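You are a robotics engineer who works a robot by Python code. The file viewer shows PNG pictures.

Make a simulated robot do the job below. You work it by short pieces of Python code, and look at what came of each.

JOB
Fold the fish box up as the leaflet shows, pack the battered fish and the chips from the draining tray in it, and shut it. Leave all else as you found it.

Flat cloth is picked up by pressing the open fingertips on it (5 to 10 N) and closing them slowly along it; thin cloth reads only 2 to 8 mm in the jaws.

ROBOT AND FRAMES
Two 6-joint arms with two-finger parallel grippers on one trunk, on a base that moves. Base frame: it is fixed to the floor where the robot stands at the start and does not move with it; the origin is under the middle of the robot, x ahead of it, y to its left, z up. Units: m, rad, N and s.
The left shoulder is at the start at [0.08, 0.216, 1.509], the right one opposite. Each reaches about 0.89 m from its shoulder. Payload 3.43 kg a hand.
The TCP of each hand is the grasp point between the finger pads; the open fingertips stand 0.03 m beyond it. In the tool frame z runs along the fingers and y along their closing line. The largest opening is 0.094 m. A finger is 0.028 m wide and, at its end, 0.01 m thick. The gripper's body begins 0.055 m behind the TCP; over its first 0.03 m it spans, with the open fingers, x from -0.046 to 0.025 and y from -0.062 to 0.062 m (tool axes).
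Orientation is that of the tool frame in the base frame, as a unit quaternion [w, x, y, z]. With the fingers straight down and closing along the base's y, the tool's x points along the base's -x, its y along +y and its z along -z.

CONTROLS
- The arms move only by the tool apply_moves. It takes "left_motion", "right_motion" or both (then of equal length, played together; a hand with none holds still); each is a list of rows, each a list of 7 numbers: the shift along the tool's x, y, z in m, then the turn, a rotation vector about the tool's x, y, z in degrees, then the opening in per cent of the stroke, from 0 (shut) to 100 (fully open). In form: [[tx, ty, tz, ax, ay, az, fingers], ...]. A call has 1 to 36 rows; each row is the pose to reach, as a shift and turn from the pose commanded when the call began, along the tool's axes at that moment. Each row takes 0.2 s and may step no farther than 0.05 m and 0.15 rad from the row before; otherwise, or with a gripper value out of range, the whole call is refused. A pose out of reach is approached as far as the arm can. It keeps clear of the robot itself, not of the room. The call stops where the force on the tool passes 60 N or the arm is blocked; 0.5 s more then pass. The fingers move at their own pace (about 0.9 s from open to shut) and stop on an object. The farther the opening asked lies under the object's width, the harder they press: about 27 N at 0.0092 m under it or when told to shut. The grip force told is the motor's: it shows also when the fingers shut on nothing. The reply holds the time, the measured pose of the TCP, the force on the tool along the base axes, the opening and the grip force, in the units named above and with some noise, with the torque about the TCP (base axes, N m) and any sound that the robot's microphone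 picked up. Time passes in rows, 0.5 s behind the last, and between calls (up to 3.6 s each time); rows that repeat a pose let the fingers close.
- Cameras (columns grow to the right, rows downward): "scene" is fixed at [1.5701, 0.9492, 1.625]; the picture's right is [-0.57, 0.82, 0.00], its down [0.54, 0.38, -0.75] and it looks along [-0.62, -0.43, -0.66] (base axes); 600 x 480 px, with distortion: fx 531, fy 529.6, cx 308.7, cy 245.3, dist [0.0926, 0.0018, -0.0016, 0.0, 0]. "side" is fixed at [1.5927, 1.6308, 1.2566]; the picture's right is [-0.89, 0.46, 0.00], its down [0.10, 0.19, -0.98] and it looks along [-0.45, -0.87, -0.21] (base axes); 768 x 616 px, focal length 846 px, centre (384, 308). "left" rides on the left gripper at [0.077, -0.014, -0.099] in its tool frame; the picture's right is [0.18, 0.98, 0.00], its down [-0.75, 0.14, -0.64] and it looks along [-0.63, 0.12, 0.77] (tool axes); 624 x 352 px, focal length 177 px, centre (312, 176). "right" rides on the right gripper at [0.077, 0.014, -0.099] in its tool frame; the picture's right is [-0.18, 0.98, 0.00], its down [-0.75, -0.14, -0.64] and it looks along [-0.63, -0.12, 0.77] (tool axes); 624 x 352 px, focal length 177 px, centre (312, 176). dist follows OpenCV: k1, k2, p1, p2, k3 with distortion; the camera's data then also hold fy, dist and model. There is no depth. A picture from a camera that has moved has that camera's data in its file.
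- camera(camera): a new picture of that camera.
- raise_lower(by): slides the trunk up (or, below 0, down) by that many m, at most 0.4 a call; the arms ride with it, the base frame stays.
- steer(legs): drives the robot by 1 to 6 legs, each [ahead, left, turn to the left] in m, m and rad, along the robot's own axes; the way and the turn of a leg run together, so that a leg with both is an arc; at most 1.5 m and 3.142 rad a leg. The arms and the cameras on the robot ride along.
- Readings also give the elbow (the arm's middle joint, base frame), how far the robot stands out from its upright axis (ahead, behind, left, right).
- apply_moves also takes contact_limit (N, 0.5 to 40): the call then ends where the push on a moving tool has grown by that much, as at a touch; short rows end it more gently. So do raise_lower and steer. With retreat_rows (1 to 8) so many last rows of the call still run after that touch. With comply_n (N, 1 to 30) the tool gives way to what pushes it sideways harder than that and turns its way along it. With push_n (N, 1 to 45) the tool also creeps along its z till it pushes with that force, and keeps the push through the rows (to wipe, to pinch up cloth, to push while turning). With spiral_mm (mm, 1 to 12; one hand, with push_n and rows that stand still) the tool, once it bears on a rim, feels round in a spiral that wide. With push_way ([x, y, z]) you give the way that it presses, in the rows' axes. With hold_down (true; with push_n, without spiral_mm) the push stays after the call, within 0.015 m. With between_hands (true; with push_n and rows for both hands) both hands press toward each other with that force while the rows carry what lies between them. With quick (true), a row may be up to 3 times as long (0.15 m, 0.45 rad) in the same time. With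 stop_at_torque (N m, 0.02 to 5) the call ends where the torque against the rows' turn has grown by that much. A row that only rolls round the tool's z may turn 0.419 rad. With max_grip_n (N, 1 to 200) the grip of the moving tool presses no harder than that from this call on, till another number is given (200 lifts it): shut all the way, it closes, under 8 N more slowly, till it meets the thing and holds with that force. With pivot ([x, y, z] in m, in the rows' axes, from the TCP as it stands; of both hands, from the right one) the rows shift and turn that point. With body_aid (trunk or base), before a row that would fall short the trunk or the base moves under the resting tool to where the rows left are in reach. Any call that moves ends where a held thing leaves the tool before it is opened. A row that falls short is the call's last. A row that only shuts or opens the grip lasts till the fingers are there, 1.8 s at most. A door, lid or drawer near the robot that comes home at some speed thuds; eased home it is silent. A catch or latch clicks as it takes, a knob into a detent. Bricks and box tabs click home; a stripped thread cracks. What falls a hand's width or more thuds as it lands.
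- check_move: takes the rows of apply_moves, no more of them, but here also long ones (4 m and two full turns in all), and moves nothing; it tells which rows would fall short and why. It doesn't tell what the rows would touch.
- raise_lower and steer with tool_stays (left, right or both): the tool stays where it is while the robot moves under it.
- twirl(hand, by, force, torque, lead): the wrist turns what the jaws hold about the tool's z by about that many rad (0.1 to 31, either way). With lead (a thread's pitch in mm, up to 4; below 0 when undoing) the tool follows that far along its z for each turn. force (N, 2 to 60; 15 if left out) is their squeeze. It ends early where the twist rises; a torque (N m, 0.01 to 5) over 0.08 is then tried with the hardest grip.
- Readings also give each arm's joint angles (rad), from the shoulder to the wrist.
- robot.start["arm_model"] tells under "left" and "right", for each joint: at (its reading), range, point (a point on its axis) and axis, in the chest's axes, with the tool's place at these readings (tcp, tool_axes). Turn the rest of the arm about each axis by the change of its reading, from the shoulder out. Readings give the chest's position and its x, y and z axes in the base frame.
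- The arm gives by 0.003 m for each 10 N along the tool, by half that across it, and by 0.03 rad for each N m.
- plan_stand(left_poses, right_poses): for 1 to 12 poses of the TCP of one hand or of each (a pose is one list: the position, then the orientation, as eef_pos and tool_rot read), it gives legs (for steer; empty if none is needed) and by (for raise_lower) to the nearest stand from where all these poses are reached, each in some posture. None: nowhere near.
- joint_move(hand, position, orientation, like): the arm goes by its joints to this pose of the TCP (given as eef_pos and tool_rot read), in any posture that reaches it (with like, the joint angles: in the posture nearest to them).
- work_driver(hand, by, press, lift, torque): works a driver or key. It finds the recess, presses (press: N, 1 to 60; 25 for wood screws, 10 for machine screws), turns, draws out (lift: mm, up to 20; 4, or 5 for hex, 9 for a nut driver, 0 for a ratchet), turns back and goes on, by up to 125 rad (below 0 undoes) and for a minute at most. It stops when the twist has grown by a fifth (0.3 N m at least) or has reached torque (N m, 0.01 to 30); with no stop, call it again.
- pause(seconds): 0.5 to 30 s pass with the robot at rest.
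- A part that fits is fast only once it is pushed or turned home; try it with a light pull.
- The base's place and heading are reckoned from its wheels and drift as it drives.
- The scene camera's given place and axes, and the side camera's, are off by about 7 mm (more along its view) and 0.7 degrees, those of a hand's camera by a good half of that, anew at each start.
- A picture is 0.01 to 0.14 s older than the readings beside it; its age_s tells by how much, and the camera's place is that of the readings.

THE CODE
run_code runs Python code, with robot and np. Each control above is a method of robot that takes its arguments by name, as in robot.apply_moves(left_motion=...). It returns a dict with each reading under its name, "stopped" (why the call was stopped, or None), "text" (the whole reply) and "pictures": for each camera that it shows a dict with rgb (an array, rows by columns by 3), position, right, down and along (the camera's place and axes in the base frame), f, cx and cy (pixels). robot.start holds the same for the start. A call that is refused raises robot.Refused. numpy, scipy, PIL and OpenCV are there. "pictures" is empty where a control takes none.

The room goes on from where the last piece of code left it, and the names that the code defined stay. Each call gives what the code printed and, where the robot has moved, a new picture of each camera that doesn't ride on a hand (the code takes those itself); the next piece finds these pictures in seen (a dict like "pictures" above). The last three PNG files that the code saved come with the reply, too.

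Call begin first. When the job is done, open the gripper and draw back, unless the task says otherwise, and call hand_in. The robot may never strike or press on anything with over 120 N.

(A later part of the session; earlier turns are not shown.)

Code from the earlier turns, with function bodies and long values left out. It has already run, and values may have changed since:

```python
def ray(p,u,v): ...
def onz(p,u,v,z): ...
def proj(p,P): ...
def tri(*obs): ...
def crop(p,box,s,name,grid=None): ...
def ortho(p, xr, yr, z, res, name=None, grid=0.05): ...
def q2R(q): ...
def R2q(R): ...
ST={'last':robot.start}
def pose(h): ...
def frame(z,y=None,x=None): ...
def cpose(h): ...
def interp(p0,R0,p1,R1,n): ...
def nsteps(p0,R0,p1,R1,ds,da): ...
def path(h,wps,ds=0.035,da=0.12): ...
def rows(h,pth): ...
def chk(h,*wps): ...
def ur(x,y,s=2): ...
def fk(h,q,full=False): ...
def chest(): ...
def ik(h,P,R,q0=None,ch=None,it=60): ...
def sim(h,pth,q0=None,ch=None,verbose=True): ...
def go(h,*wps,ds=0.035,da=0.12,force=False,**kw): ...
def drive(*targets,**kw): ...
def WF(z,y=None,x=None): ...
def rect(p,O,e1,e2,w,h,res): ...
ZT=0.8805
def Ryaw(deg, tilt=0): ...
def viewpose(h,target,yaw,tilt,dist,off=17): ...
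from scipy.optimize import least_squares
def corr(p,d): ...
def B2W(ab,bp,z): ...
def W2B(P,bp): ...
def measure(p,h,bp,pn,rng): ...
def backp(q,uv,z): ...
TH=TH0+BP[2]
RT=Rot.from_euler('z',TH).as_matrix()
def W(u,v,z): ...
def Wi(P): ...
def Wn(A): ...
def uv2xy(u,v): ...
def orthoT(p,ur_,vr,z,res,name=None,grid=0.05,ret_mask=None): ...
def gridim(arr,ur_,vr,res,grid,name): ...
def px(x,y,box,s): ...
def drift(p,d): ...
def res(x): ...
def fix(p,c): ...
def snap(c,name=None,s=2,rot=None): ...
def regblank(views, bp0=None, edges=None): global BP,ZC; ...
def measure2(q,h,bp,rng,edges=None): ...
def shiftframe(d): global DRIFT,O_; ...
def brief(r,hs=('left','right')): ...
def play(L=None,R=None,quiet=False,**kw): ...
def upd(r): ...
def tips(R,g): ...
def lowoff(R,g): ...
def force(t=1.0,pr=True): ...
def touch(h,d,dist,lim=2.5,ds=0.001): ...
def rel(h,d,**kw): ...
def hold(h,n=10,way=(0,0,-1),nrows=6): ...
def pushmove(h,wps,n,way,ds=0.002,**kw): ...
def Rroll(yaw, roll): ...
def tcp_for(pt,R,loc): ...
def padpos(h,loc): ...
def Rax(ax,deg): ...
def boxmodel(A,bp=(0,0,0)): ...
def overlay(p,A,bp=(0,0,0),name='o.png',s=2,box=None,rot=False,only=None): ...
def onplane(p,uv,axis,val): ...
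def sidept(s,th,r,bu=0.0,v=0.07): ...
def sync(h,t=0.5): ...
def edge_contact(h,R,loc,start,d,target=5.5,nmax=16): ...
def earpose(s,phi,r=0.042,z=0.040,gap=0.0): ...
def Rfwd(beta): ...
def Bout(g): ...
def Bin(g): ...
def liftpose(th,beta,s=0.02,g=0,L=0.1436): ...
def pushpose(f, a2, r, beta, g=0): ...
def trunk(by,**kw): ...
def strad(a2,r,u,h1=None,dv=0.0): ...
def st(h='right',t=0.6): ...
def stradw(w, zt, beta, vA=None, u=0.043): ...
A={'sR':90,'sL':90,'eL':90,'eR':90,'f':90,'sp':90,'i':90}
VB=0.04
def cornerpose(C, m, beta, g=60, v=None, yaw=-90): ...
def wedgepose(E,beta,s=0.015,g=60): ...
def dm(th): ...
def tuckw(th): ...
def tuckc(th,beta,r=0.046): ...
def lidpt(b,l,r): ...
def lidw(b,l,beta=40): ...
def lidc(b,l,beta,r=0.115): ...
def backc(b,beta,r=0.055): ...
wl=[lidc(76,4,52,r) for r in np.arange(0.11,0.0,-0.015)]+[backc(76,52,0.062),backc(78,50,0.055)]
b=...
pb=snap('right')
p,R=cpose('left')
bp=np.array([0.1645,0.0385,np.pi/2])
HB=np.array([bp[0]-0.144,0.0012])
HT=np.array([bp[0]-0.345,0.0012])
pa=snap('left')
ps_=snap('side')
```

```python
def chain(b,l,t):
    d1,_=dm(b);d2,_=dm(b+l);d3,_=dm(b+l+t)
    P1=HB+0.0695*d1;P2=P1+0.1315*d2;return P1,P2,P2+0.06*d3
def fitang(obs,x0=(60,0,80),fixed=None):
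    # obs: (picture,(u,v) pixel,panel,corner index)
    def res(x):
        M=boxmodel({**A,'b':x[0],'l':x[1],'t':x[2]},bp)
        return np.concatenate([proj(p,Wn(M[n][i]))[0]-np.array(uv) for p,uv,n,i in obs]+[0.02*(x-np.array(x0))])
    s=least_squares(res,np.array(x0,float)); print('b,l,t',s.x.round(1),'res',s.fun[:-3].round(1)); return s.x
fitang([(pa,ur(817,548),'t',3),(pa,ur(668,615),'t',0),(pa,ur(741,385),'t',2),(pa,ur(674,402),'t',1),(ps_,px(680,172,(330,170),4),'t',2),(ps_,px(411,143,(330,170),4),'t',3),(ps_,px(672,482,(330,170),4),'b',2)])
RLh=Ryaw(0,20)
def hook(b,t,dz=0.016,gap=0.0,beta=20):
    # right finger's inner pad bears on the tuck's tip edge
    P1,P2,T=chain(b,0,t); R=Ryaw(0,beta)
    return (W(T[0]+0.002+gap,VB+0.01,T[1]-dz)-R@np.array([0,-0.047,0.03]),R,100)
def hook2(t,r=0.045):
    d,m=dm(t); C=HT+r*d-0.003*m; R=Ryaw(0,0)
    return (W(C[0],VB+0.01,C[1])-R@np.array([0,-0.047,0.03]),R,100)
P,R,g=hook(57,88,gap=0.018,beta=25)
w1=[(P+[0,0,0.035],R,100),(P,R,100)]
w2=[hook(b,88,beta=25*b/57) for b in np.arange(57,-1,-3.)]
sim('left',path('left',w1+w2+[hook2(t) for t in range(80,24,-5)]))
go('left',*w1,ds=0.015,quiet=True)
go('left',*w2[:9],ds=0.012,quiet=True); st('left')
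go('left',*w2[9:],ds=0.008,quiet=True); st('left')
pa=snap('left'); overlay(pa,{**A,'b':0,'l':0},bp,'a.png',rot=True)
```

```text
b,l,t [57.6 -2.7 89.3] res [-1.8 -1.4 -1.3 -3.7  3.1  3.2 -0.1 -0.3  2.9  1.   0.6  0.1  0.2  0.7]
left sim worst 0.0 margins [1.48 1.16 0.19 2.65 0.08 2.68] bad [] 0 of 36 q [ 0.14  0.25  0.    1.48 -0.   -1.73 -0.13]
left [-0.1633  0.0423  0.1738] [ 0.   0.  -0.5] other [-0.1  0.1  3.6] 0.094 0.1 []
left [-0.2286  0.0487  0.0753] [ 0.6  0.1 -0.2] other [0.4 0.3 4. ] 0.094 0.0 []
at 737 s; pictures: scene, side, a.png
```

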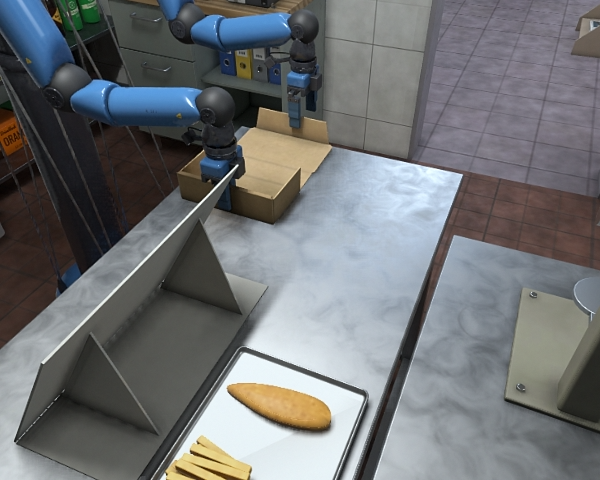

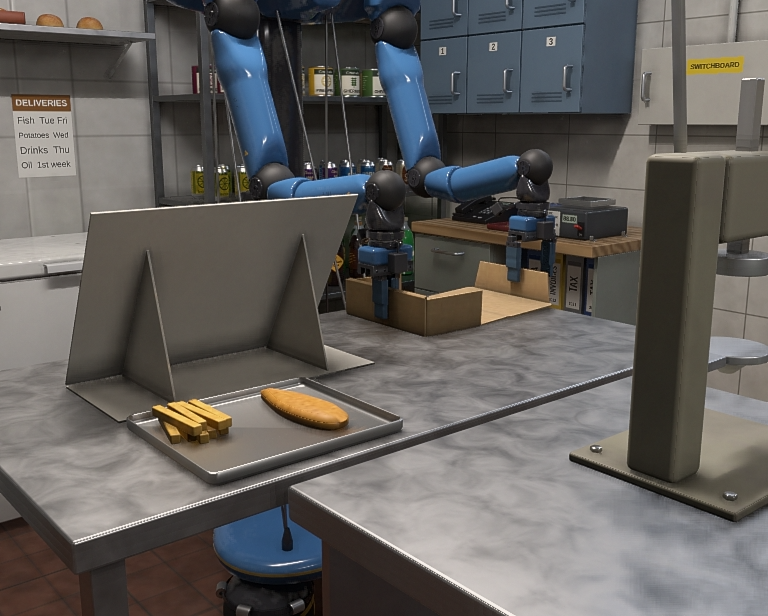

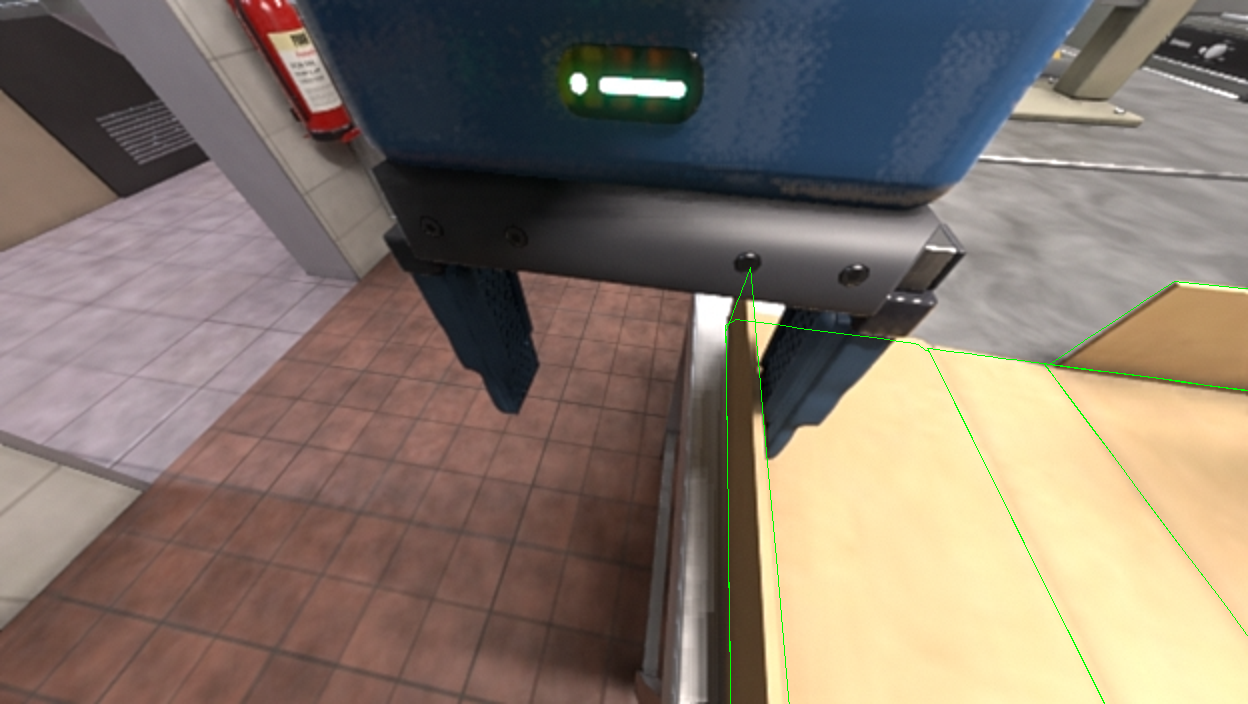

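```python
for a,b in((85,70),(70,55),(55,42),(42,30)):
    go('left',*[hook2(t) for t in np.linspace(a,b,4)[1:]],ds=0.004,quiet=True); print(b,end=' '); st('left',1)
pa=snap('left'); overlay(pa,{**A,'b':0,'l':0,'t':30},bp,'a.png',rot=True)
go('left',*[hook2(t) for t in (40,50,60)],ds=0.006,quiet=True)
p,R=cpose('left')
go('left',(p+RT@np.array([0.015,0,0.04]),Ryaw(0,5)),(p+RT@np.array([0.04,0,0.09]),Ryaw(0,15)),(W(-0.17,-0.02,0.24),Ryaw(0,30)),ds=0.01,quiet=True); st('left',2)
pa=snap('left','b.png');ps_=snap('side'); crop(ps_,(330,170,650,350),4,'c.png')
```

```text
70 left [-0.24    0.0511  0.075 ] [ 0.9 -0.  -0.3] other [-0.9 -0.4  3.4] 0.0937 0.1 []
55 left [-0.2529  0.051   0.0703] [ 1.1 -0.1  0.4] other [-1.2  0.   3.6] 0.0938 0.1 []
42 left [-0.2597  0.0504  0.0629] [ 1.3 -0.2  0.5] other [-0.7  0.1  3.6] 0.0938 0.0 []
30 left [-0.2647  0.0498  0.0563] [0.4 0.4 1.3] other [-0.2  0.1  3.6] 0.0936 0.5 []
left [-0.1709 -0.0199  0.2409] [ 0.3 -0.  -0.1] other [ 0.3 -0.3  3.4] 0.0936 0.0 []
at 754 s; pictures: scene, side, a.png, b.png, c.png
```

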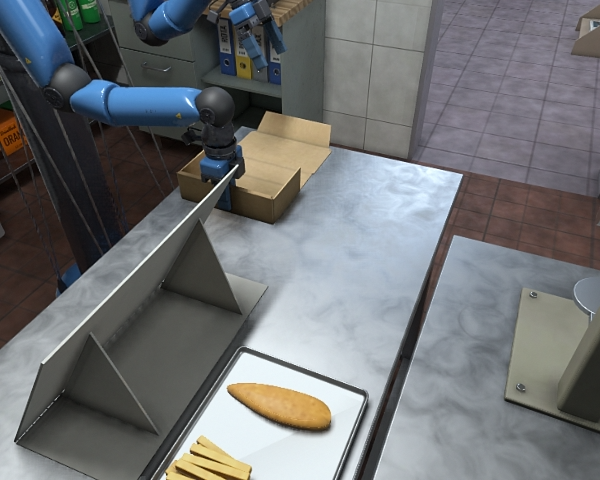

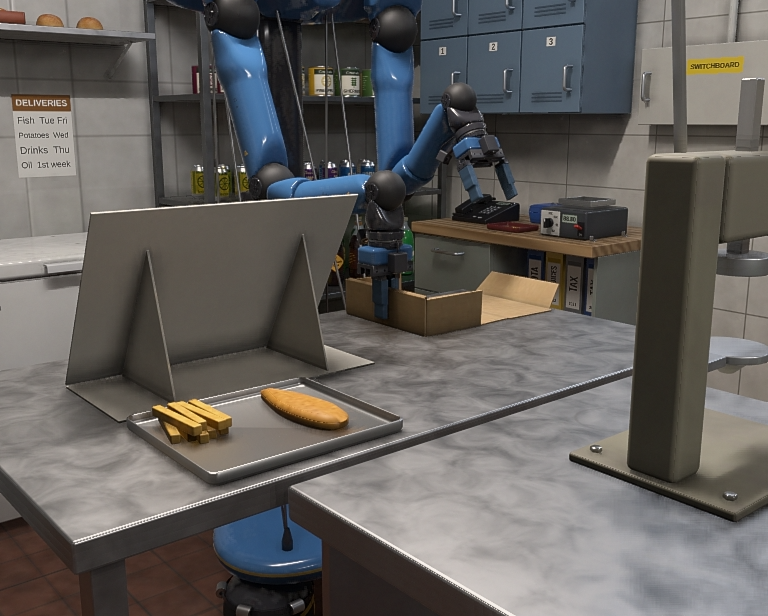

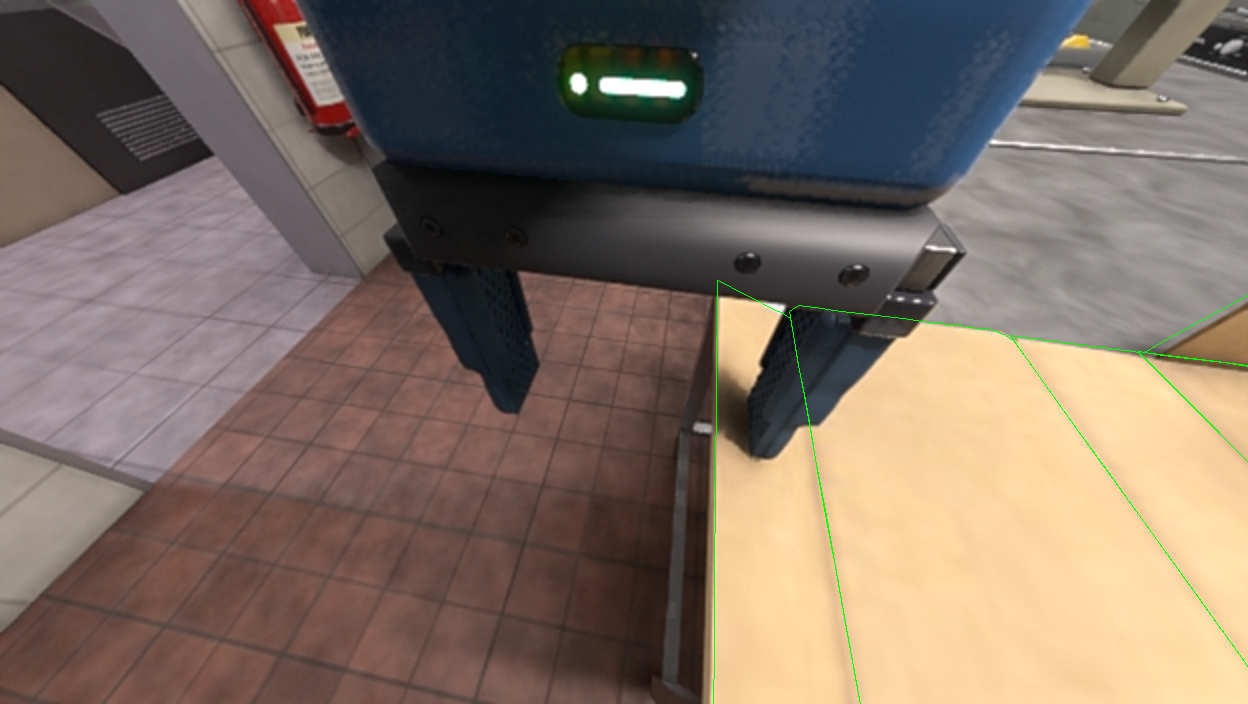

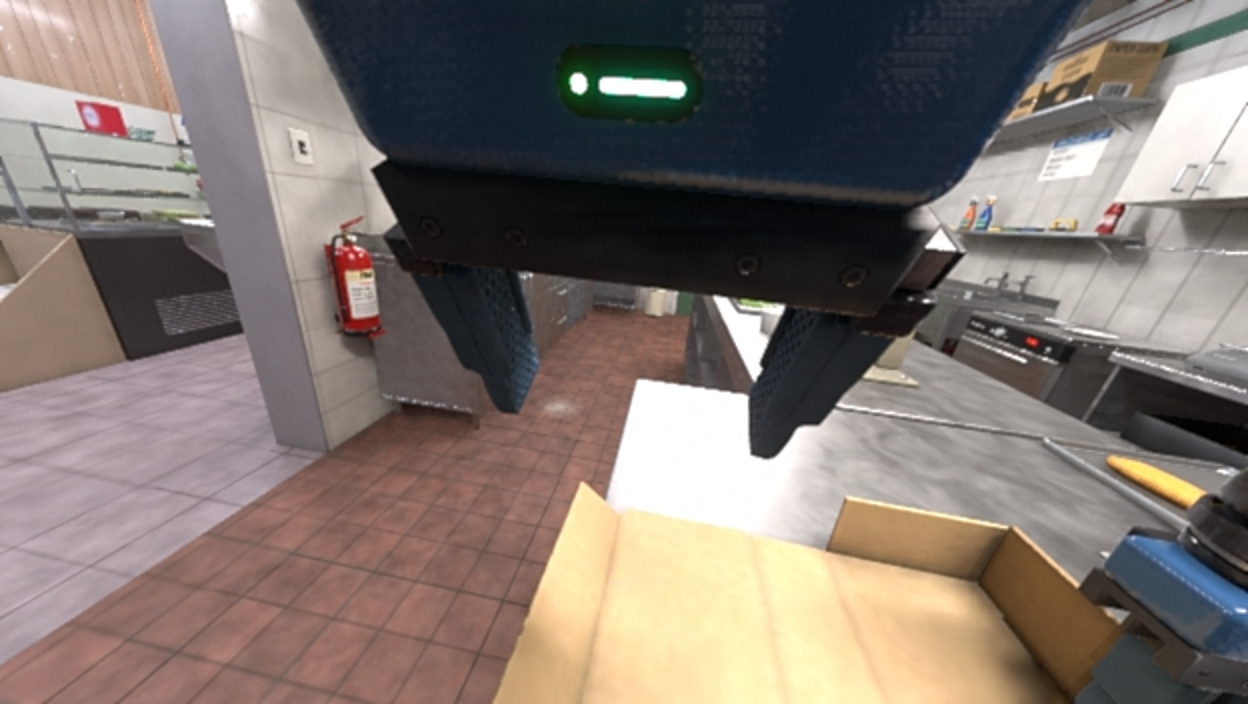

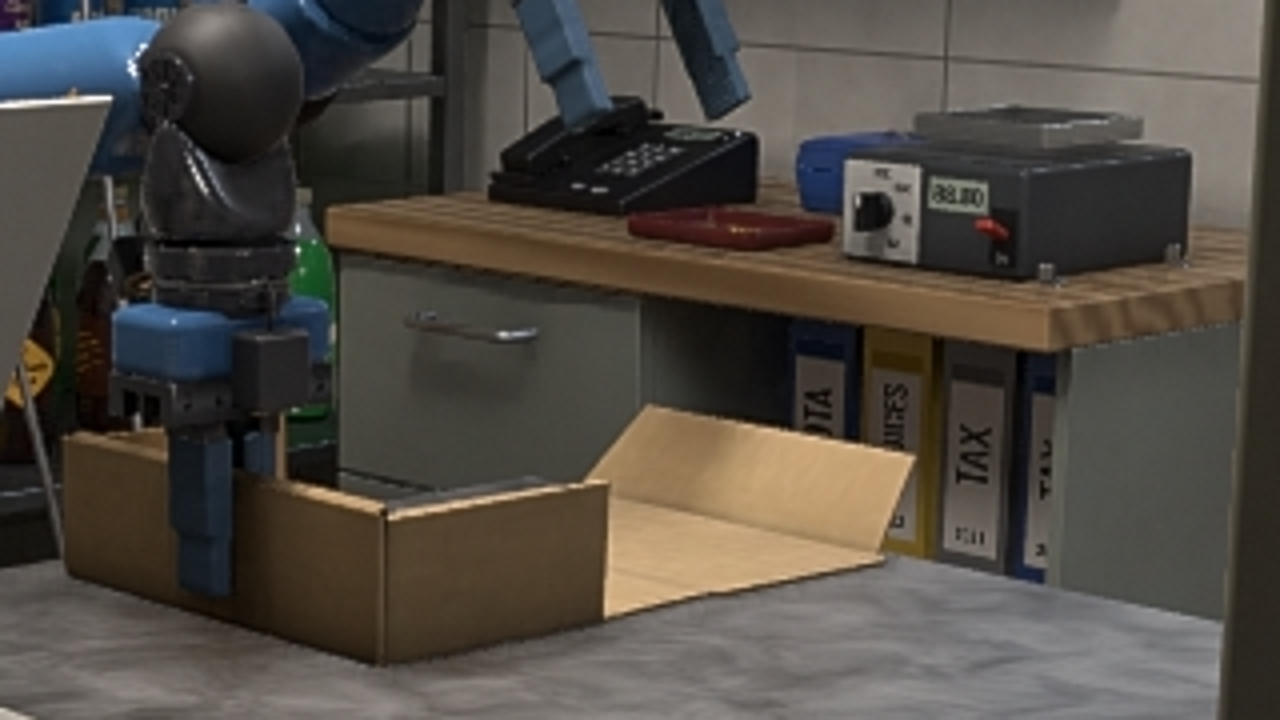

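```python
x=fitang([(pa,ur(583,484),'t',2),(pa,ur(620,515),'t',1),(ps_,px(915,457,(330,170),4),'t',2),(ps_,px(650,405,(330,170),4),'t',3),(ps_,px(880,553,(330,170),4),'t',1)],x0=(0,0,50))
T0=x[2]
def tuckpush(b,l,t,beta,r=0.038):
    P1,P2,T=chain(b,l,t); d,m=dm(b+l+t); return cornerpose(P2+r*d+0.003*m,m,beta)
P,R,g=tuckpush(-1.5,0,T0,55)
w1=[(W(-0.30,-0.02,0.18),Ryaw(-50,45),60),(P+RT@np.array([-0.05,0,0.06]),R),(P+RT@np.array([-0.03,0,0]),R)]
w2=[tuckpush(b,min(3,b),T0+min(3,b/2),55-0.0*b) for b in np.arange(0,79,2.)]
w3=[lidc(72,2,52,r) for r in np.arange(0.12,0.0,-0.015)]+[backc(72,52,0.062),backc(78,50,0.055)]
sim('left',path('left',w1+[(P,R)]+w2+w3))
go('left',*w1,quiet=True); sync('left'); go('left',(P,R),ds=0.006,quiet=True)
go('left',*w2[:15],quiet=True); st('left')
go('left',*w2[15:],quiet=True); st('left')
ps_=snap('side'); overlay(ps_,{**A,'b':78,'l':3,'t':T0+3},bp,'b.png',s=4,box=(330,170,650,350))
```

```text
b,l,t [ 0.3 -0.2 45.9] res [ 0.9  1.5 -0.2 -0.3  0.7  0.3 -1.7  0.4 -0.9  0.3]
left sim worst 0.0002 margins [1.23 1.02 0.17 1.83 0.06 0.87] bad [] 0 of 68 q [-0.06  0.22  0.    1.32  0.87 -1.5  -1.55]
left [-0.1939  0.0409  0.14  ] [-0.1 -0.2 -0.6] other [ 0.6 -0.3  3.4] 0.0567 0.1 []
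left [-0.0248  0.0394  0.2376] [-0.7 -0.2  2.6] other [1.2 0.1 2.8] 0.0564 0.1 []
at 770 s; pictures: scene, side, b.png
```

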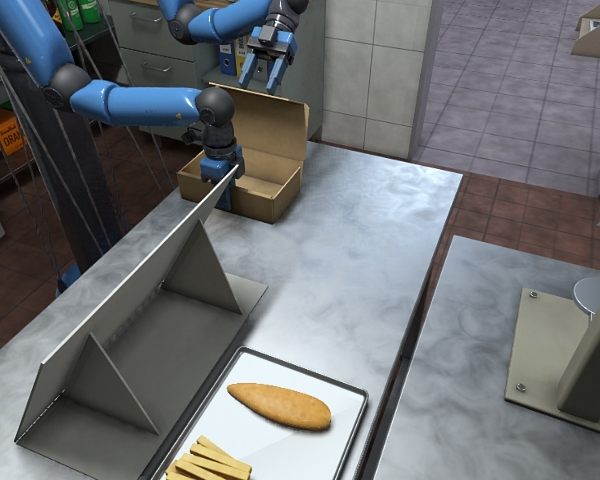

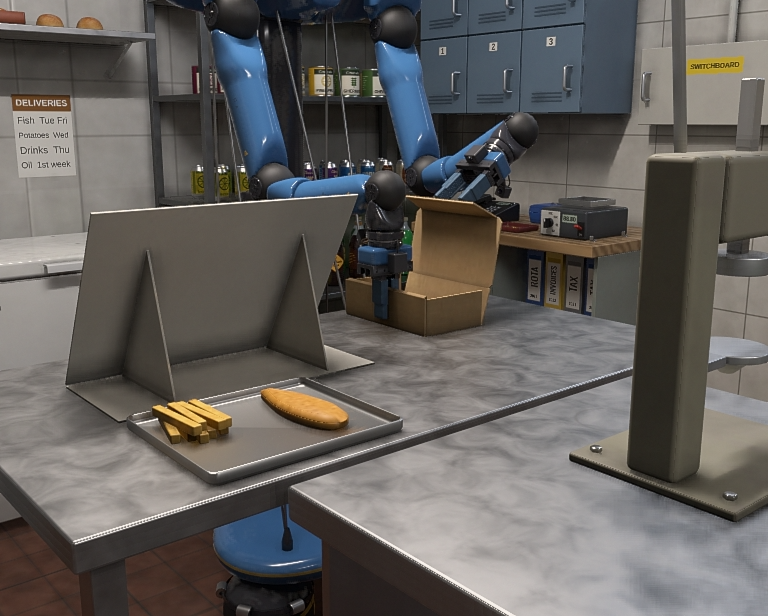

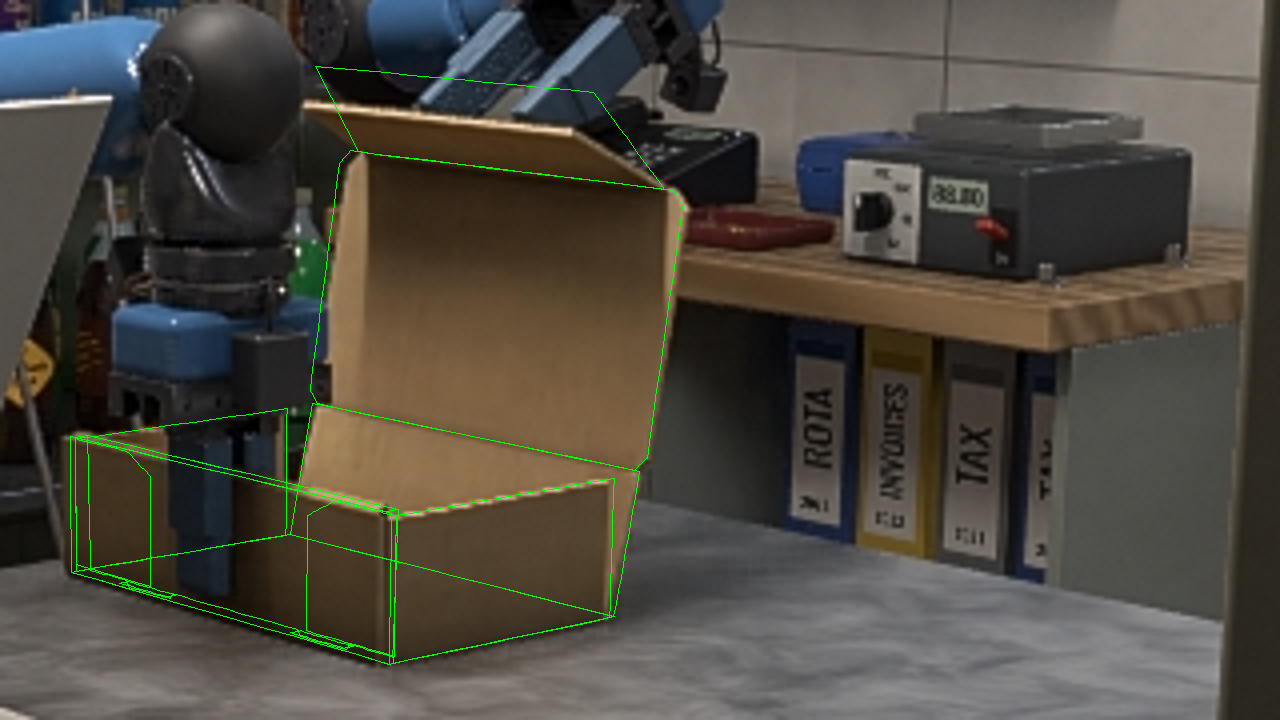

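```python
go('left',*[tuckpush(b,2,T0,55) for b in np.arange(74,37,-4.)],quiet=True)
p,R=cpose('left')
go('left',(p+RT@np.array([-0.035,0,-0.01]),R),lidc(33,0,58,0.11),ds=0.012,quiet=True)
go('left',*[lidc(b,2,58-(b-33)*0.15,0.11) for b in np.arange(36,75,3.)],quiet=True); st('left')
go('left',*[lidc(74,2,52,r) for r in np.arange(0.10,0.0,-0.015)],backc(74,52,0.062),backc(78,50,0.055),ds=0.008,quiet=True); st('left')
for b in (84,89,92,94,96):
    go('left',backc(b,50),ds=0.002,quiet=True); print(b,end=' '); F=st('left',1)
    if F[0]<-3: break
st('left',30);st('left',30)
ps_=snap('side'); overlay(ps_,{**A,'b':92,'l':0,'t':50},bp,'b.png',s=4,box=(330,170,650,350))
```

```text
left [-0.0672  0.0391  0.176 ] [-0.1  0.3 -0.4] other [0.3 0.1 3. ] 0.0566 0.1 []
left [-0.0246  0.0391  0.059 ] [-0.2  0.2  0.3] other [-0.1 -0.3  2.6] 0.0566 0.1 []
84 left [-0.0199  0.0393  0.0598] [-0.  -0.4  0. ] other [ 0.1 -0.5  2.6] 0.0566 0.0 []
89 left [-0.0146  0.0385  0.0612] [-0.   0.1  0.1] other [ 0.1 -0.3  2.5] 0.0566 0.1 []
92 left [-0.0137  0.0386  0.0611] [ 0.1 -0.2  0.1] other [ 0.1 -0.2  2.7] 0.0566 0.0 []
94 left [-0.0091  0.0387  0.0623] [ 0.  -0.2  0. ] other [-0.  -0.3  2.7] 0.0566 0.1 []
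96 left [-0.0077  0.0397  0.0627] [-0.1 -0.1  0.1] other [ 0.2 -0.6  2.5] 0.0566 0.2 []
left [-0.0077  0.0398  0.0626] [-0.   0.1  0. ] other [ 0.1 -0.3  2.4] 0.0566 0.1 []
left [-0.0077  0.0397  0.0626] [ 0. -0. -0.] other [ 0.1 -0.2  2. ] 0.0566 0.1 []
at 852 s; pictures: scene, side, b.png
```

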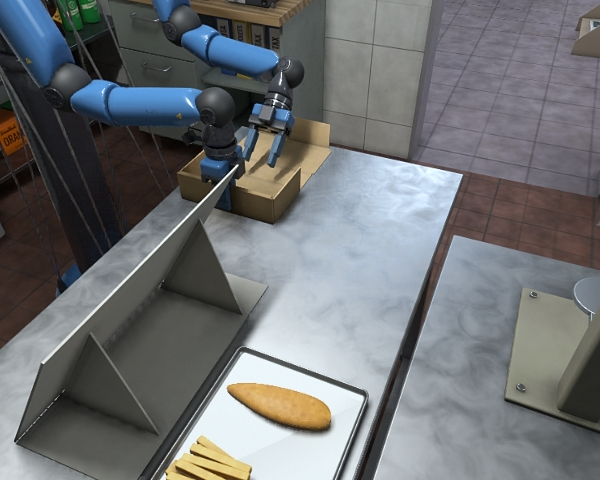

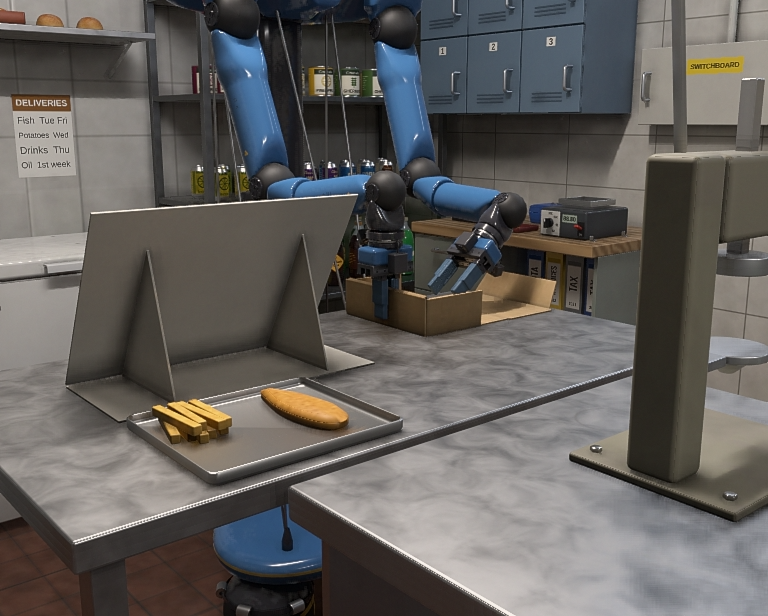

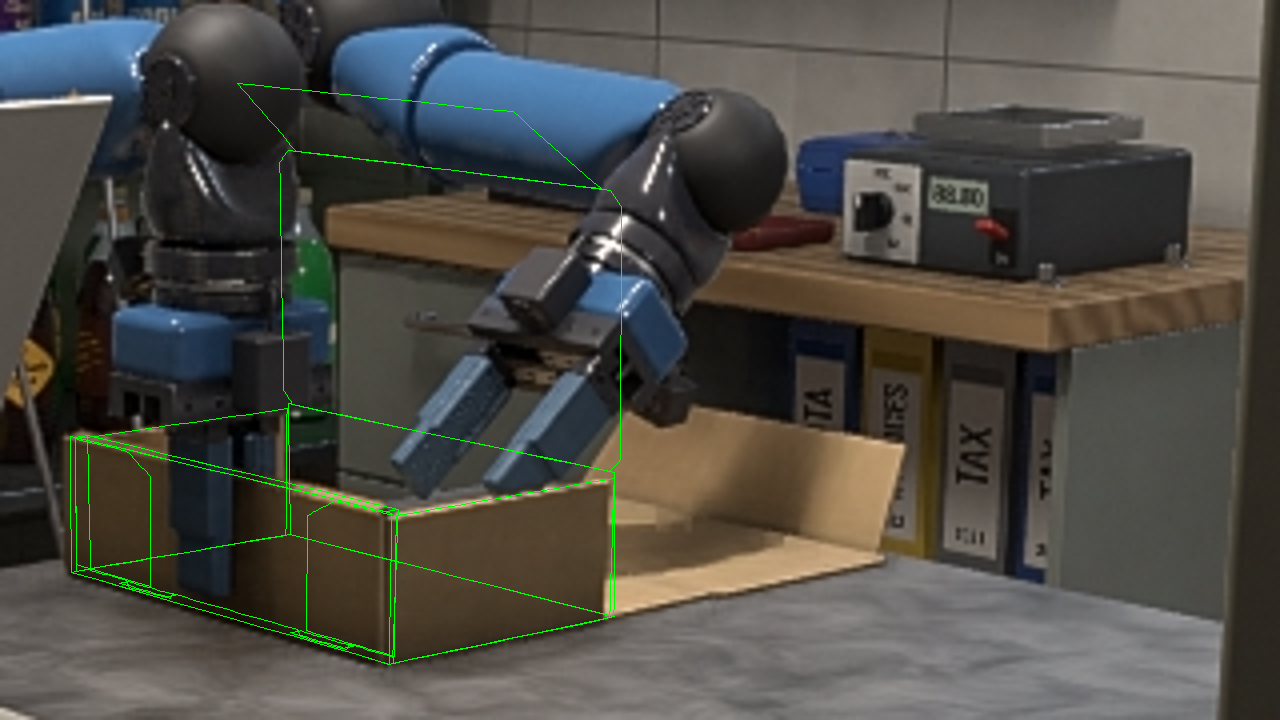

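```python
p,R=cpose('left')
go('left',(p+RT@np.array([-0.02,0,0.09]),R),(W(-0.12,-0.03,0.16),Ryaw(-45,25),100),(W(-0.2,-0.05,0.14),Ryaw(0,10)),quiet=True)
p,R=cpose('right'); go('right',*[(p,R,40)]*5,quiet=True)
rel('right',(0,0,0.085),ds=0.015,quiet=True)
trunk(0.04)
go('right',(W(0.12,-0.01,0.16),Ryaw(0,10),100),quiet=True); sync('left');sync('right')
pa=snap('left');pb=snap('right')
overlay(pb,{**A,'b':0,'l':0,'t':55},bp,'b.png',rot=True)
go('right',(W(0.25,-0.12,0.2),Ryaw(-45,30)),(W(0.45,-0.25,0.25),Ryaw(-100,30)),quiet=True); sync('right')
pb=snap('right','a.png')
orthoT(pb,(0.4,2.6),(-1.5,0.7),-ZT,0.0025,'c.png',0.2)
```

```text
t=860.3
 left: p=[-0.2005 -0.05    0.1757] z=[ 0.003  0.172 -0.985] y=[-1.     0.005 -0.003] F=[-0.95 -0.25  0.2 ] w=0.0936 gf=0.0
 right: p=[0.1605 0.0392 0.1687] z=[-0.003  0.    -1.   ] y=[-1.    -0.     0.003] F=[-0.35 -0.25  0.4 ] w=0.0379 gf=0.0
[ 0.0069 -0.4714  0.6248]
OFF right 0.059525100530103486 0.2350586321520521
** ["right hand out of reach, approached as far as the arm can: row 15 (row 15: the arm would meet the robot's body; short by 0.031 m and 0.122 rad)"]
at 866 s; pictures: scene, side, b.png, a.png, c.png
```

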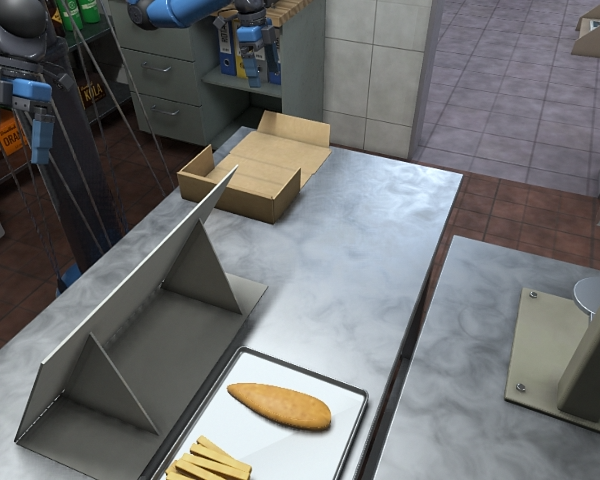

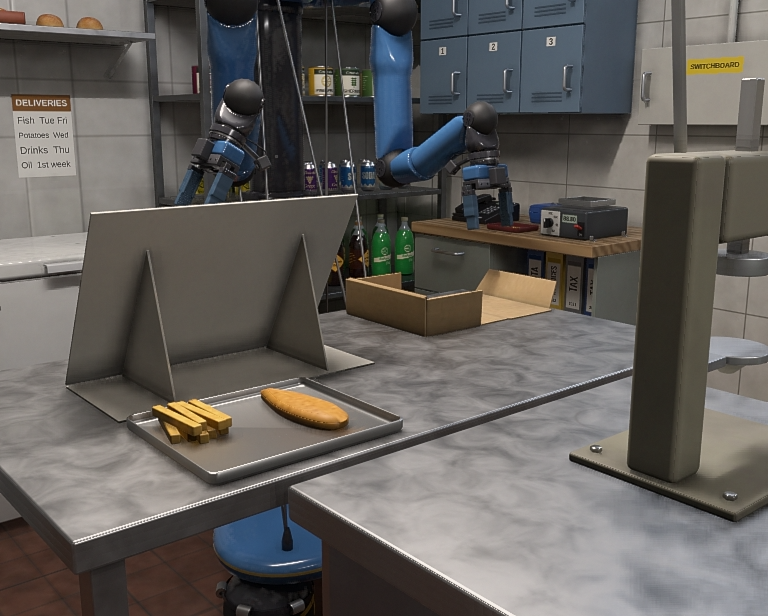

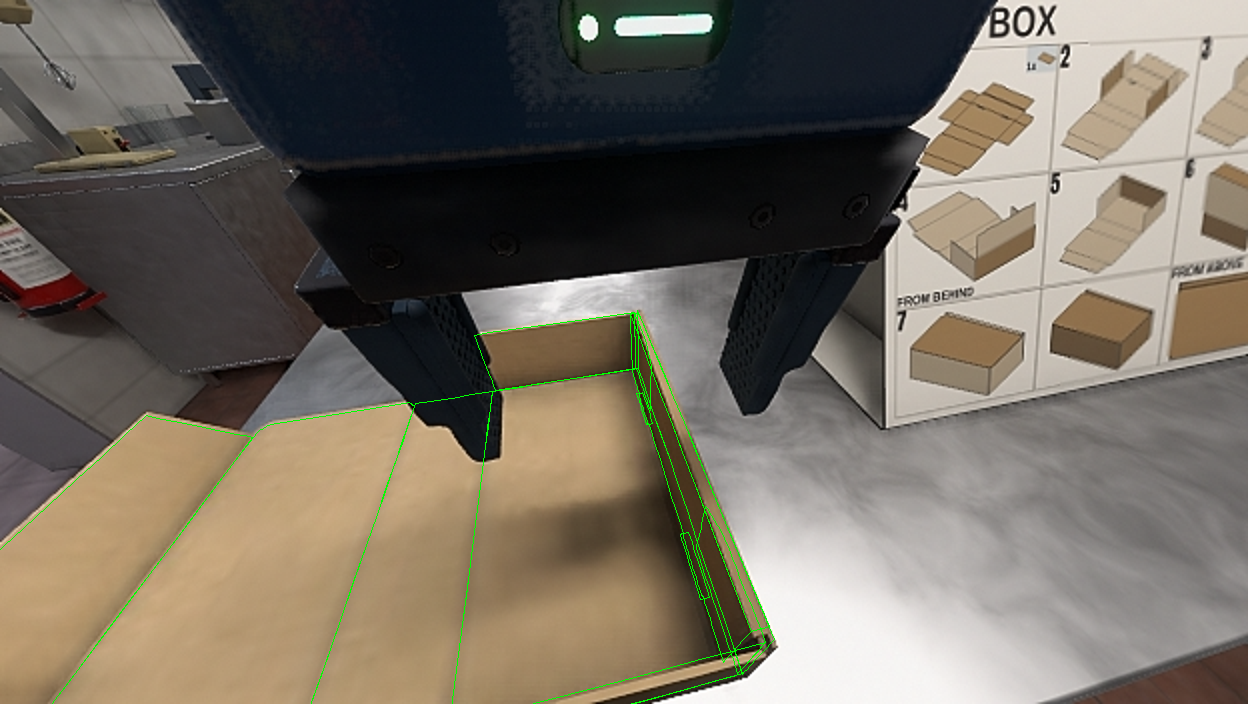

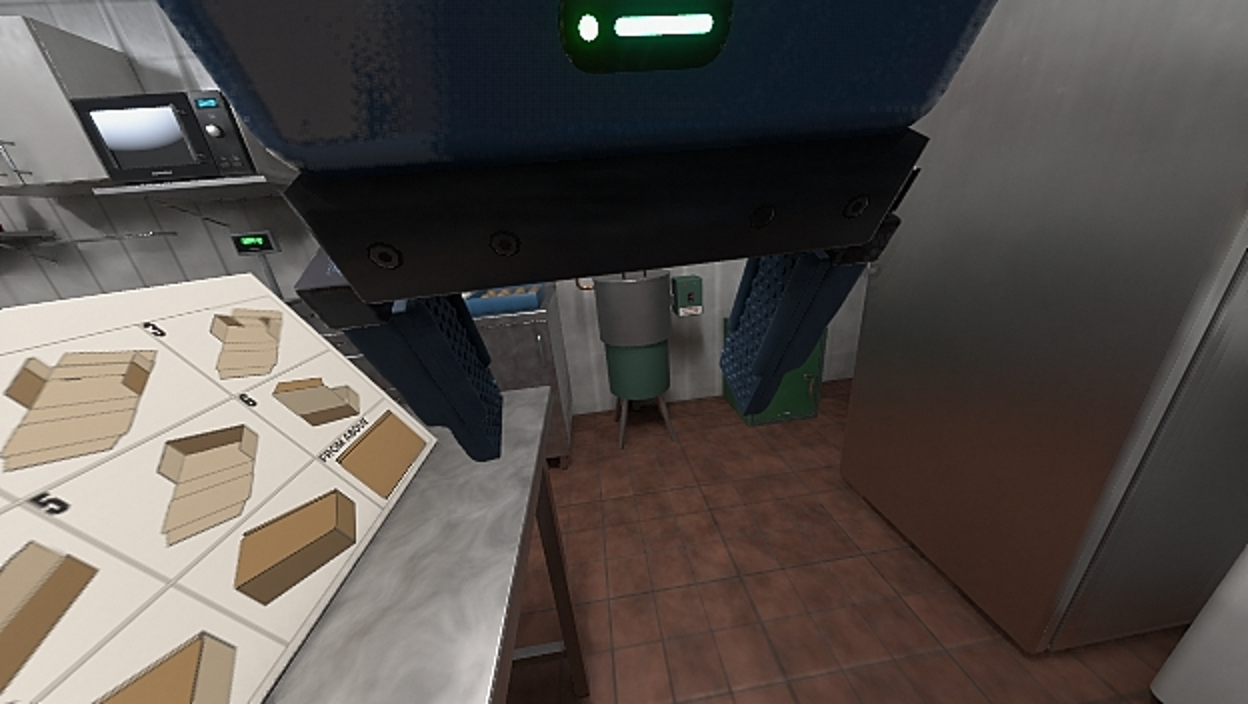

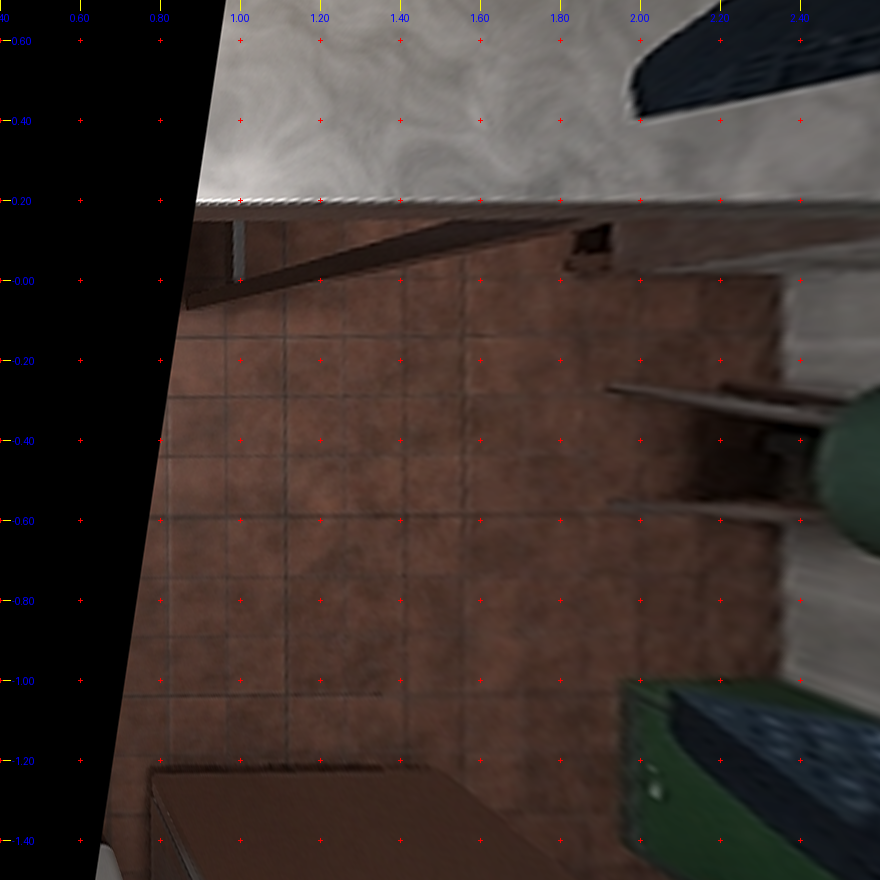

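```python
def robW(x,y,z):
    X,Y,th=ST['last']['robot x, y, heading']; return np.array([X+np.cos(th)*x-np.sin(th)*y,Y+np.sin(th)*x+np.cos(th)*y,z])
def robR(yaw,tilt=0):
    th=ST['last']['robot x, y, heading'][2]; return Ryaw(np.degrees(th-TH)-90+yaw,tilt)
def driveW(*t,**kw): return drive(*[(*uv2xy(u,v),TH+np.radians(h)) for u,v,h in t],**kw)
go('right',(W(0.3,-0.1,0.19),Ryaw(-45,20)),(robW(0.42,-0.21,1.05),robR(0,12)),quiet=True)
go('left',(robW(0.42,0.21,1.05),robR(0,12)),quiet=True)
driveW((0.15,-0.62,90),(1.30,-0.62,90))
go('right',(robW(0.45,-0.12,1.12),robR(0,35)),quiet=True); sync('right')
pb=snap('right','a.png'); orthoT(pb,(0.4,2.4),(-0.6,1.4),-ZT,0.0025,'c.png',0.2)
```

```text
t=878.4
 left: p=[ 1.0963 -0.1868  0.1703] z=[-0.01   0.202 -0.979] y=[-1.    -0.029  0.004] F=[ 0.18 -0.13 -0.5 ] w=0.0936 gf=0.1
 right: p=[ 1.5128 -0.1771  0.1686] z=[-0.009  0.207 -0.978] y=[-1.    -0.03   0.002] F=[ 0.51 -0.59  0.  ] w=0.0932 gf=0.0
[2.1465, -0.1799, 1.76] [0.451, 0.403, 0.367, 0.351]
at 880 s; pictures: scene, side, a.png, c.png
```

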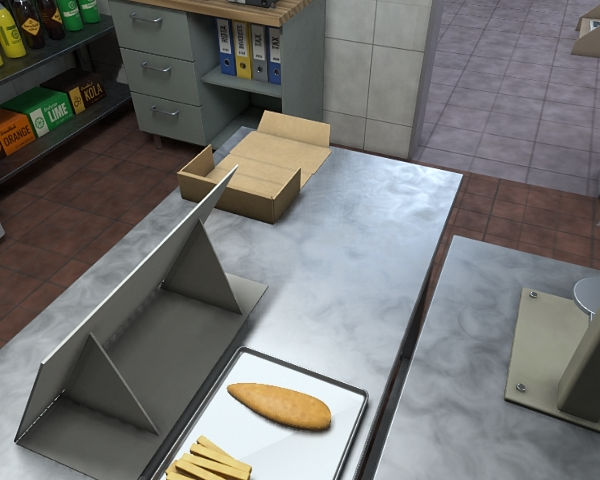

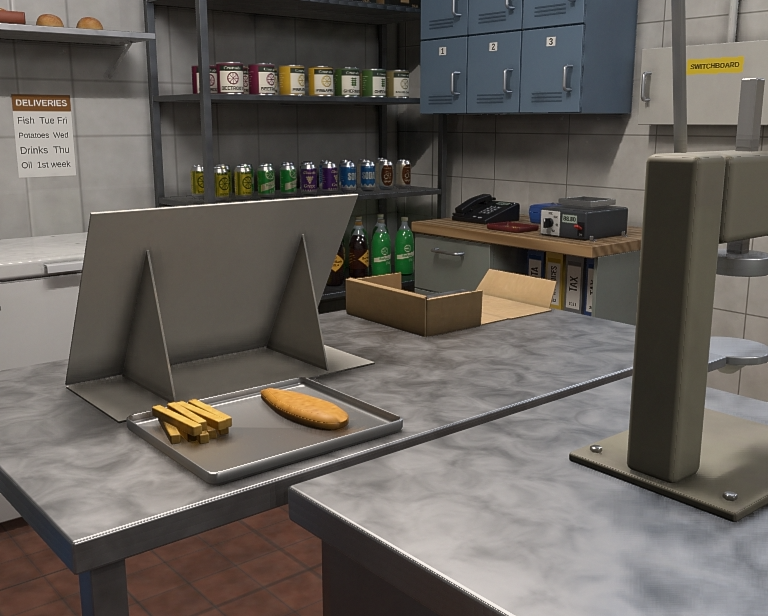

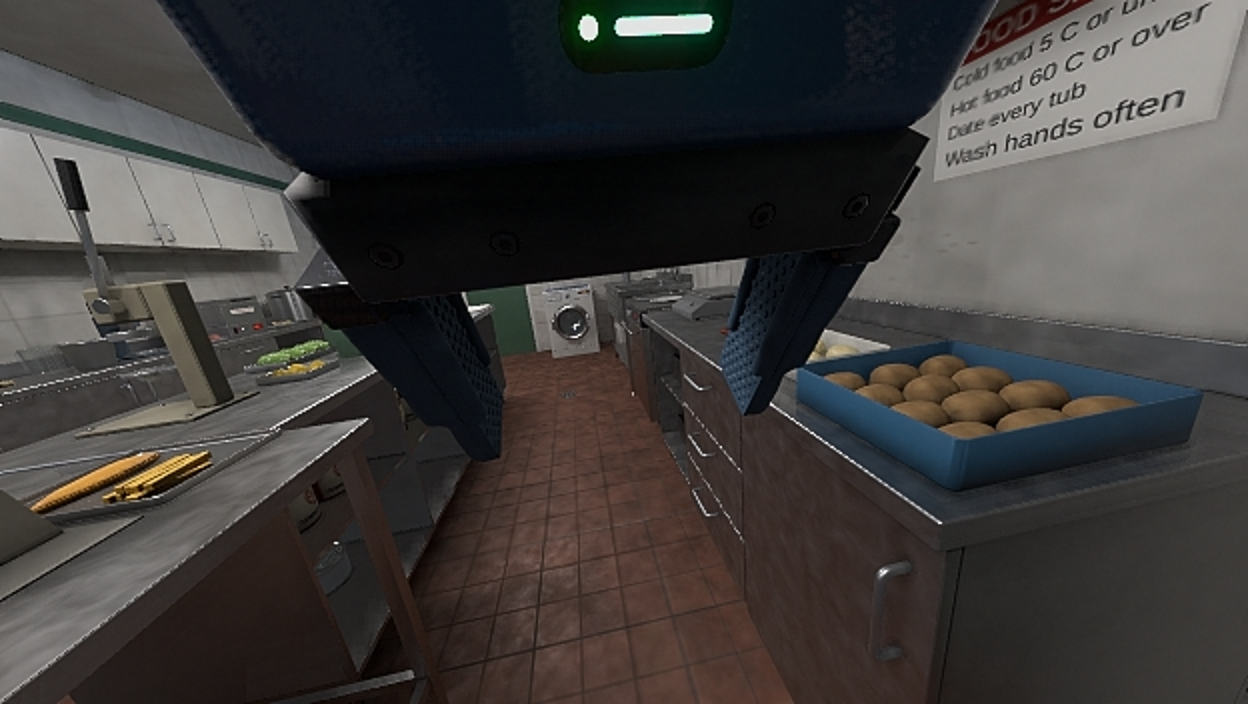

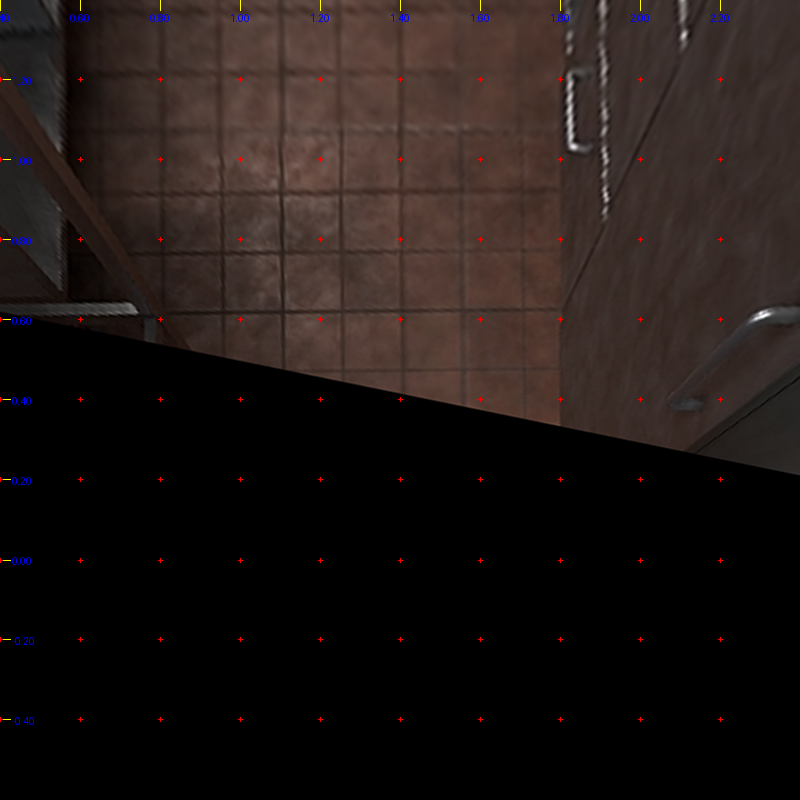

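```python
print('rear right corner',Wi(onz(pb,*ur(368,420),ZT)),'counter corner',Wi(onz(pb,*ur(941,524),0.90)))
go('right',(robW(0.42,-0.21,1.05),robR(0,12)),quiet=True)
driveW((1.33,-0.58,135),(1.33,-0.55,180))
go('right',(robW(0.45,-0.30,1.10),robR(-25,28)),quiet=True); sync('right')
pb=snap('right','a.png'); orthoT(pb,(0.3,1.1),(-0.3,0.6),0,0.001,'c.png',0.1)
```

```text
rear right corner [ 0.921   0.5082 -0.    ] counter corner [ 1.6874 -0.0419  0.0195]
t=886.0
 left: p=[ 0.9099 -0.7436  0.1699] z=[-0.203  0.006 -0.979] y=[-0.035 -0.999  0.001] F=[0.56 0.31 0.4 ] w=0.0936 gf=0.0
 right: p=[ 0.923  -0.3261  0.1703] z=[-0.209  0.005 -0.978] y=[-0.038 -0.999  0.003] F=[-0.26  0.25  0.4 ] w=0.0932 gf=0.1
[2.1604, -0.1277, -3.011] [0.451, 0.362, 0.363, 0.338]
at 888 s; pictures: scene, side, a.png, c.png
```

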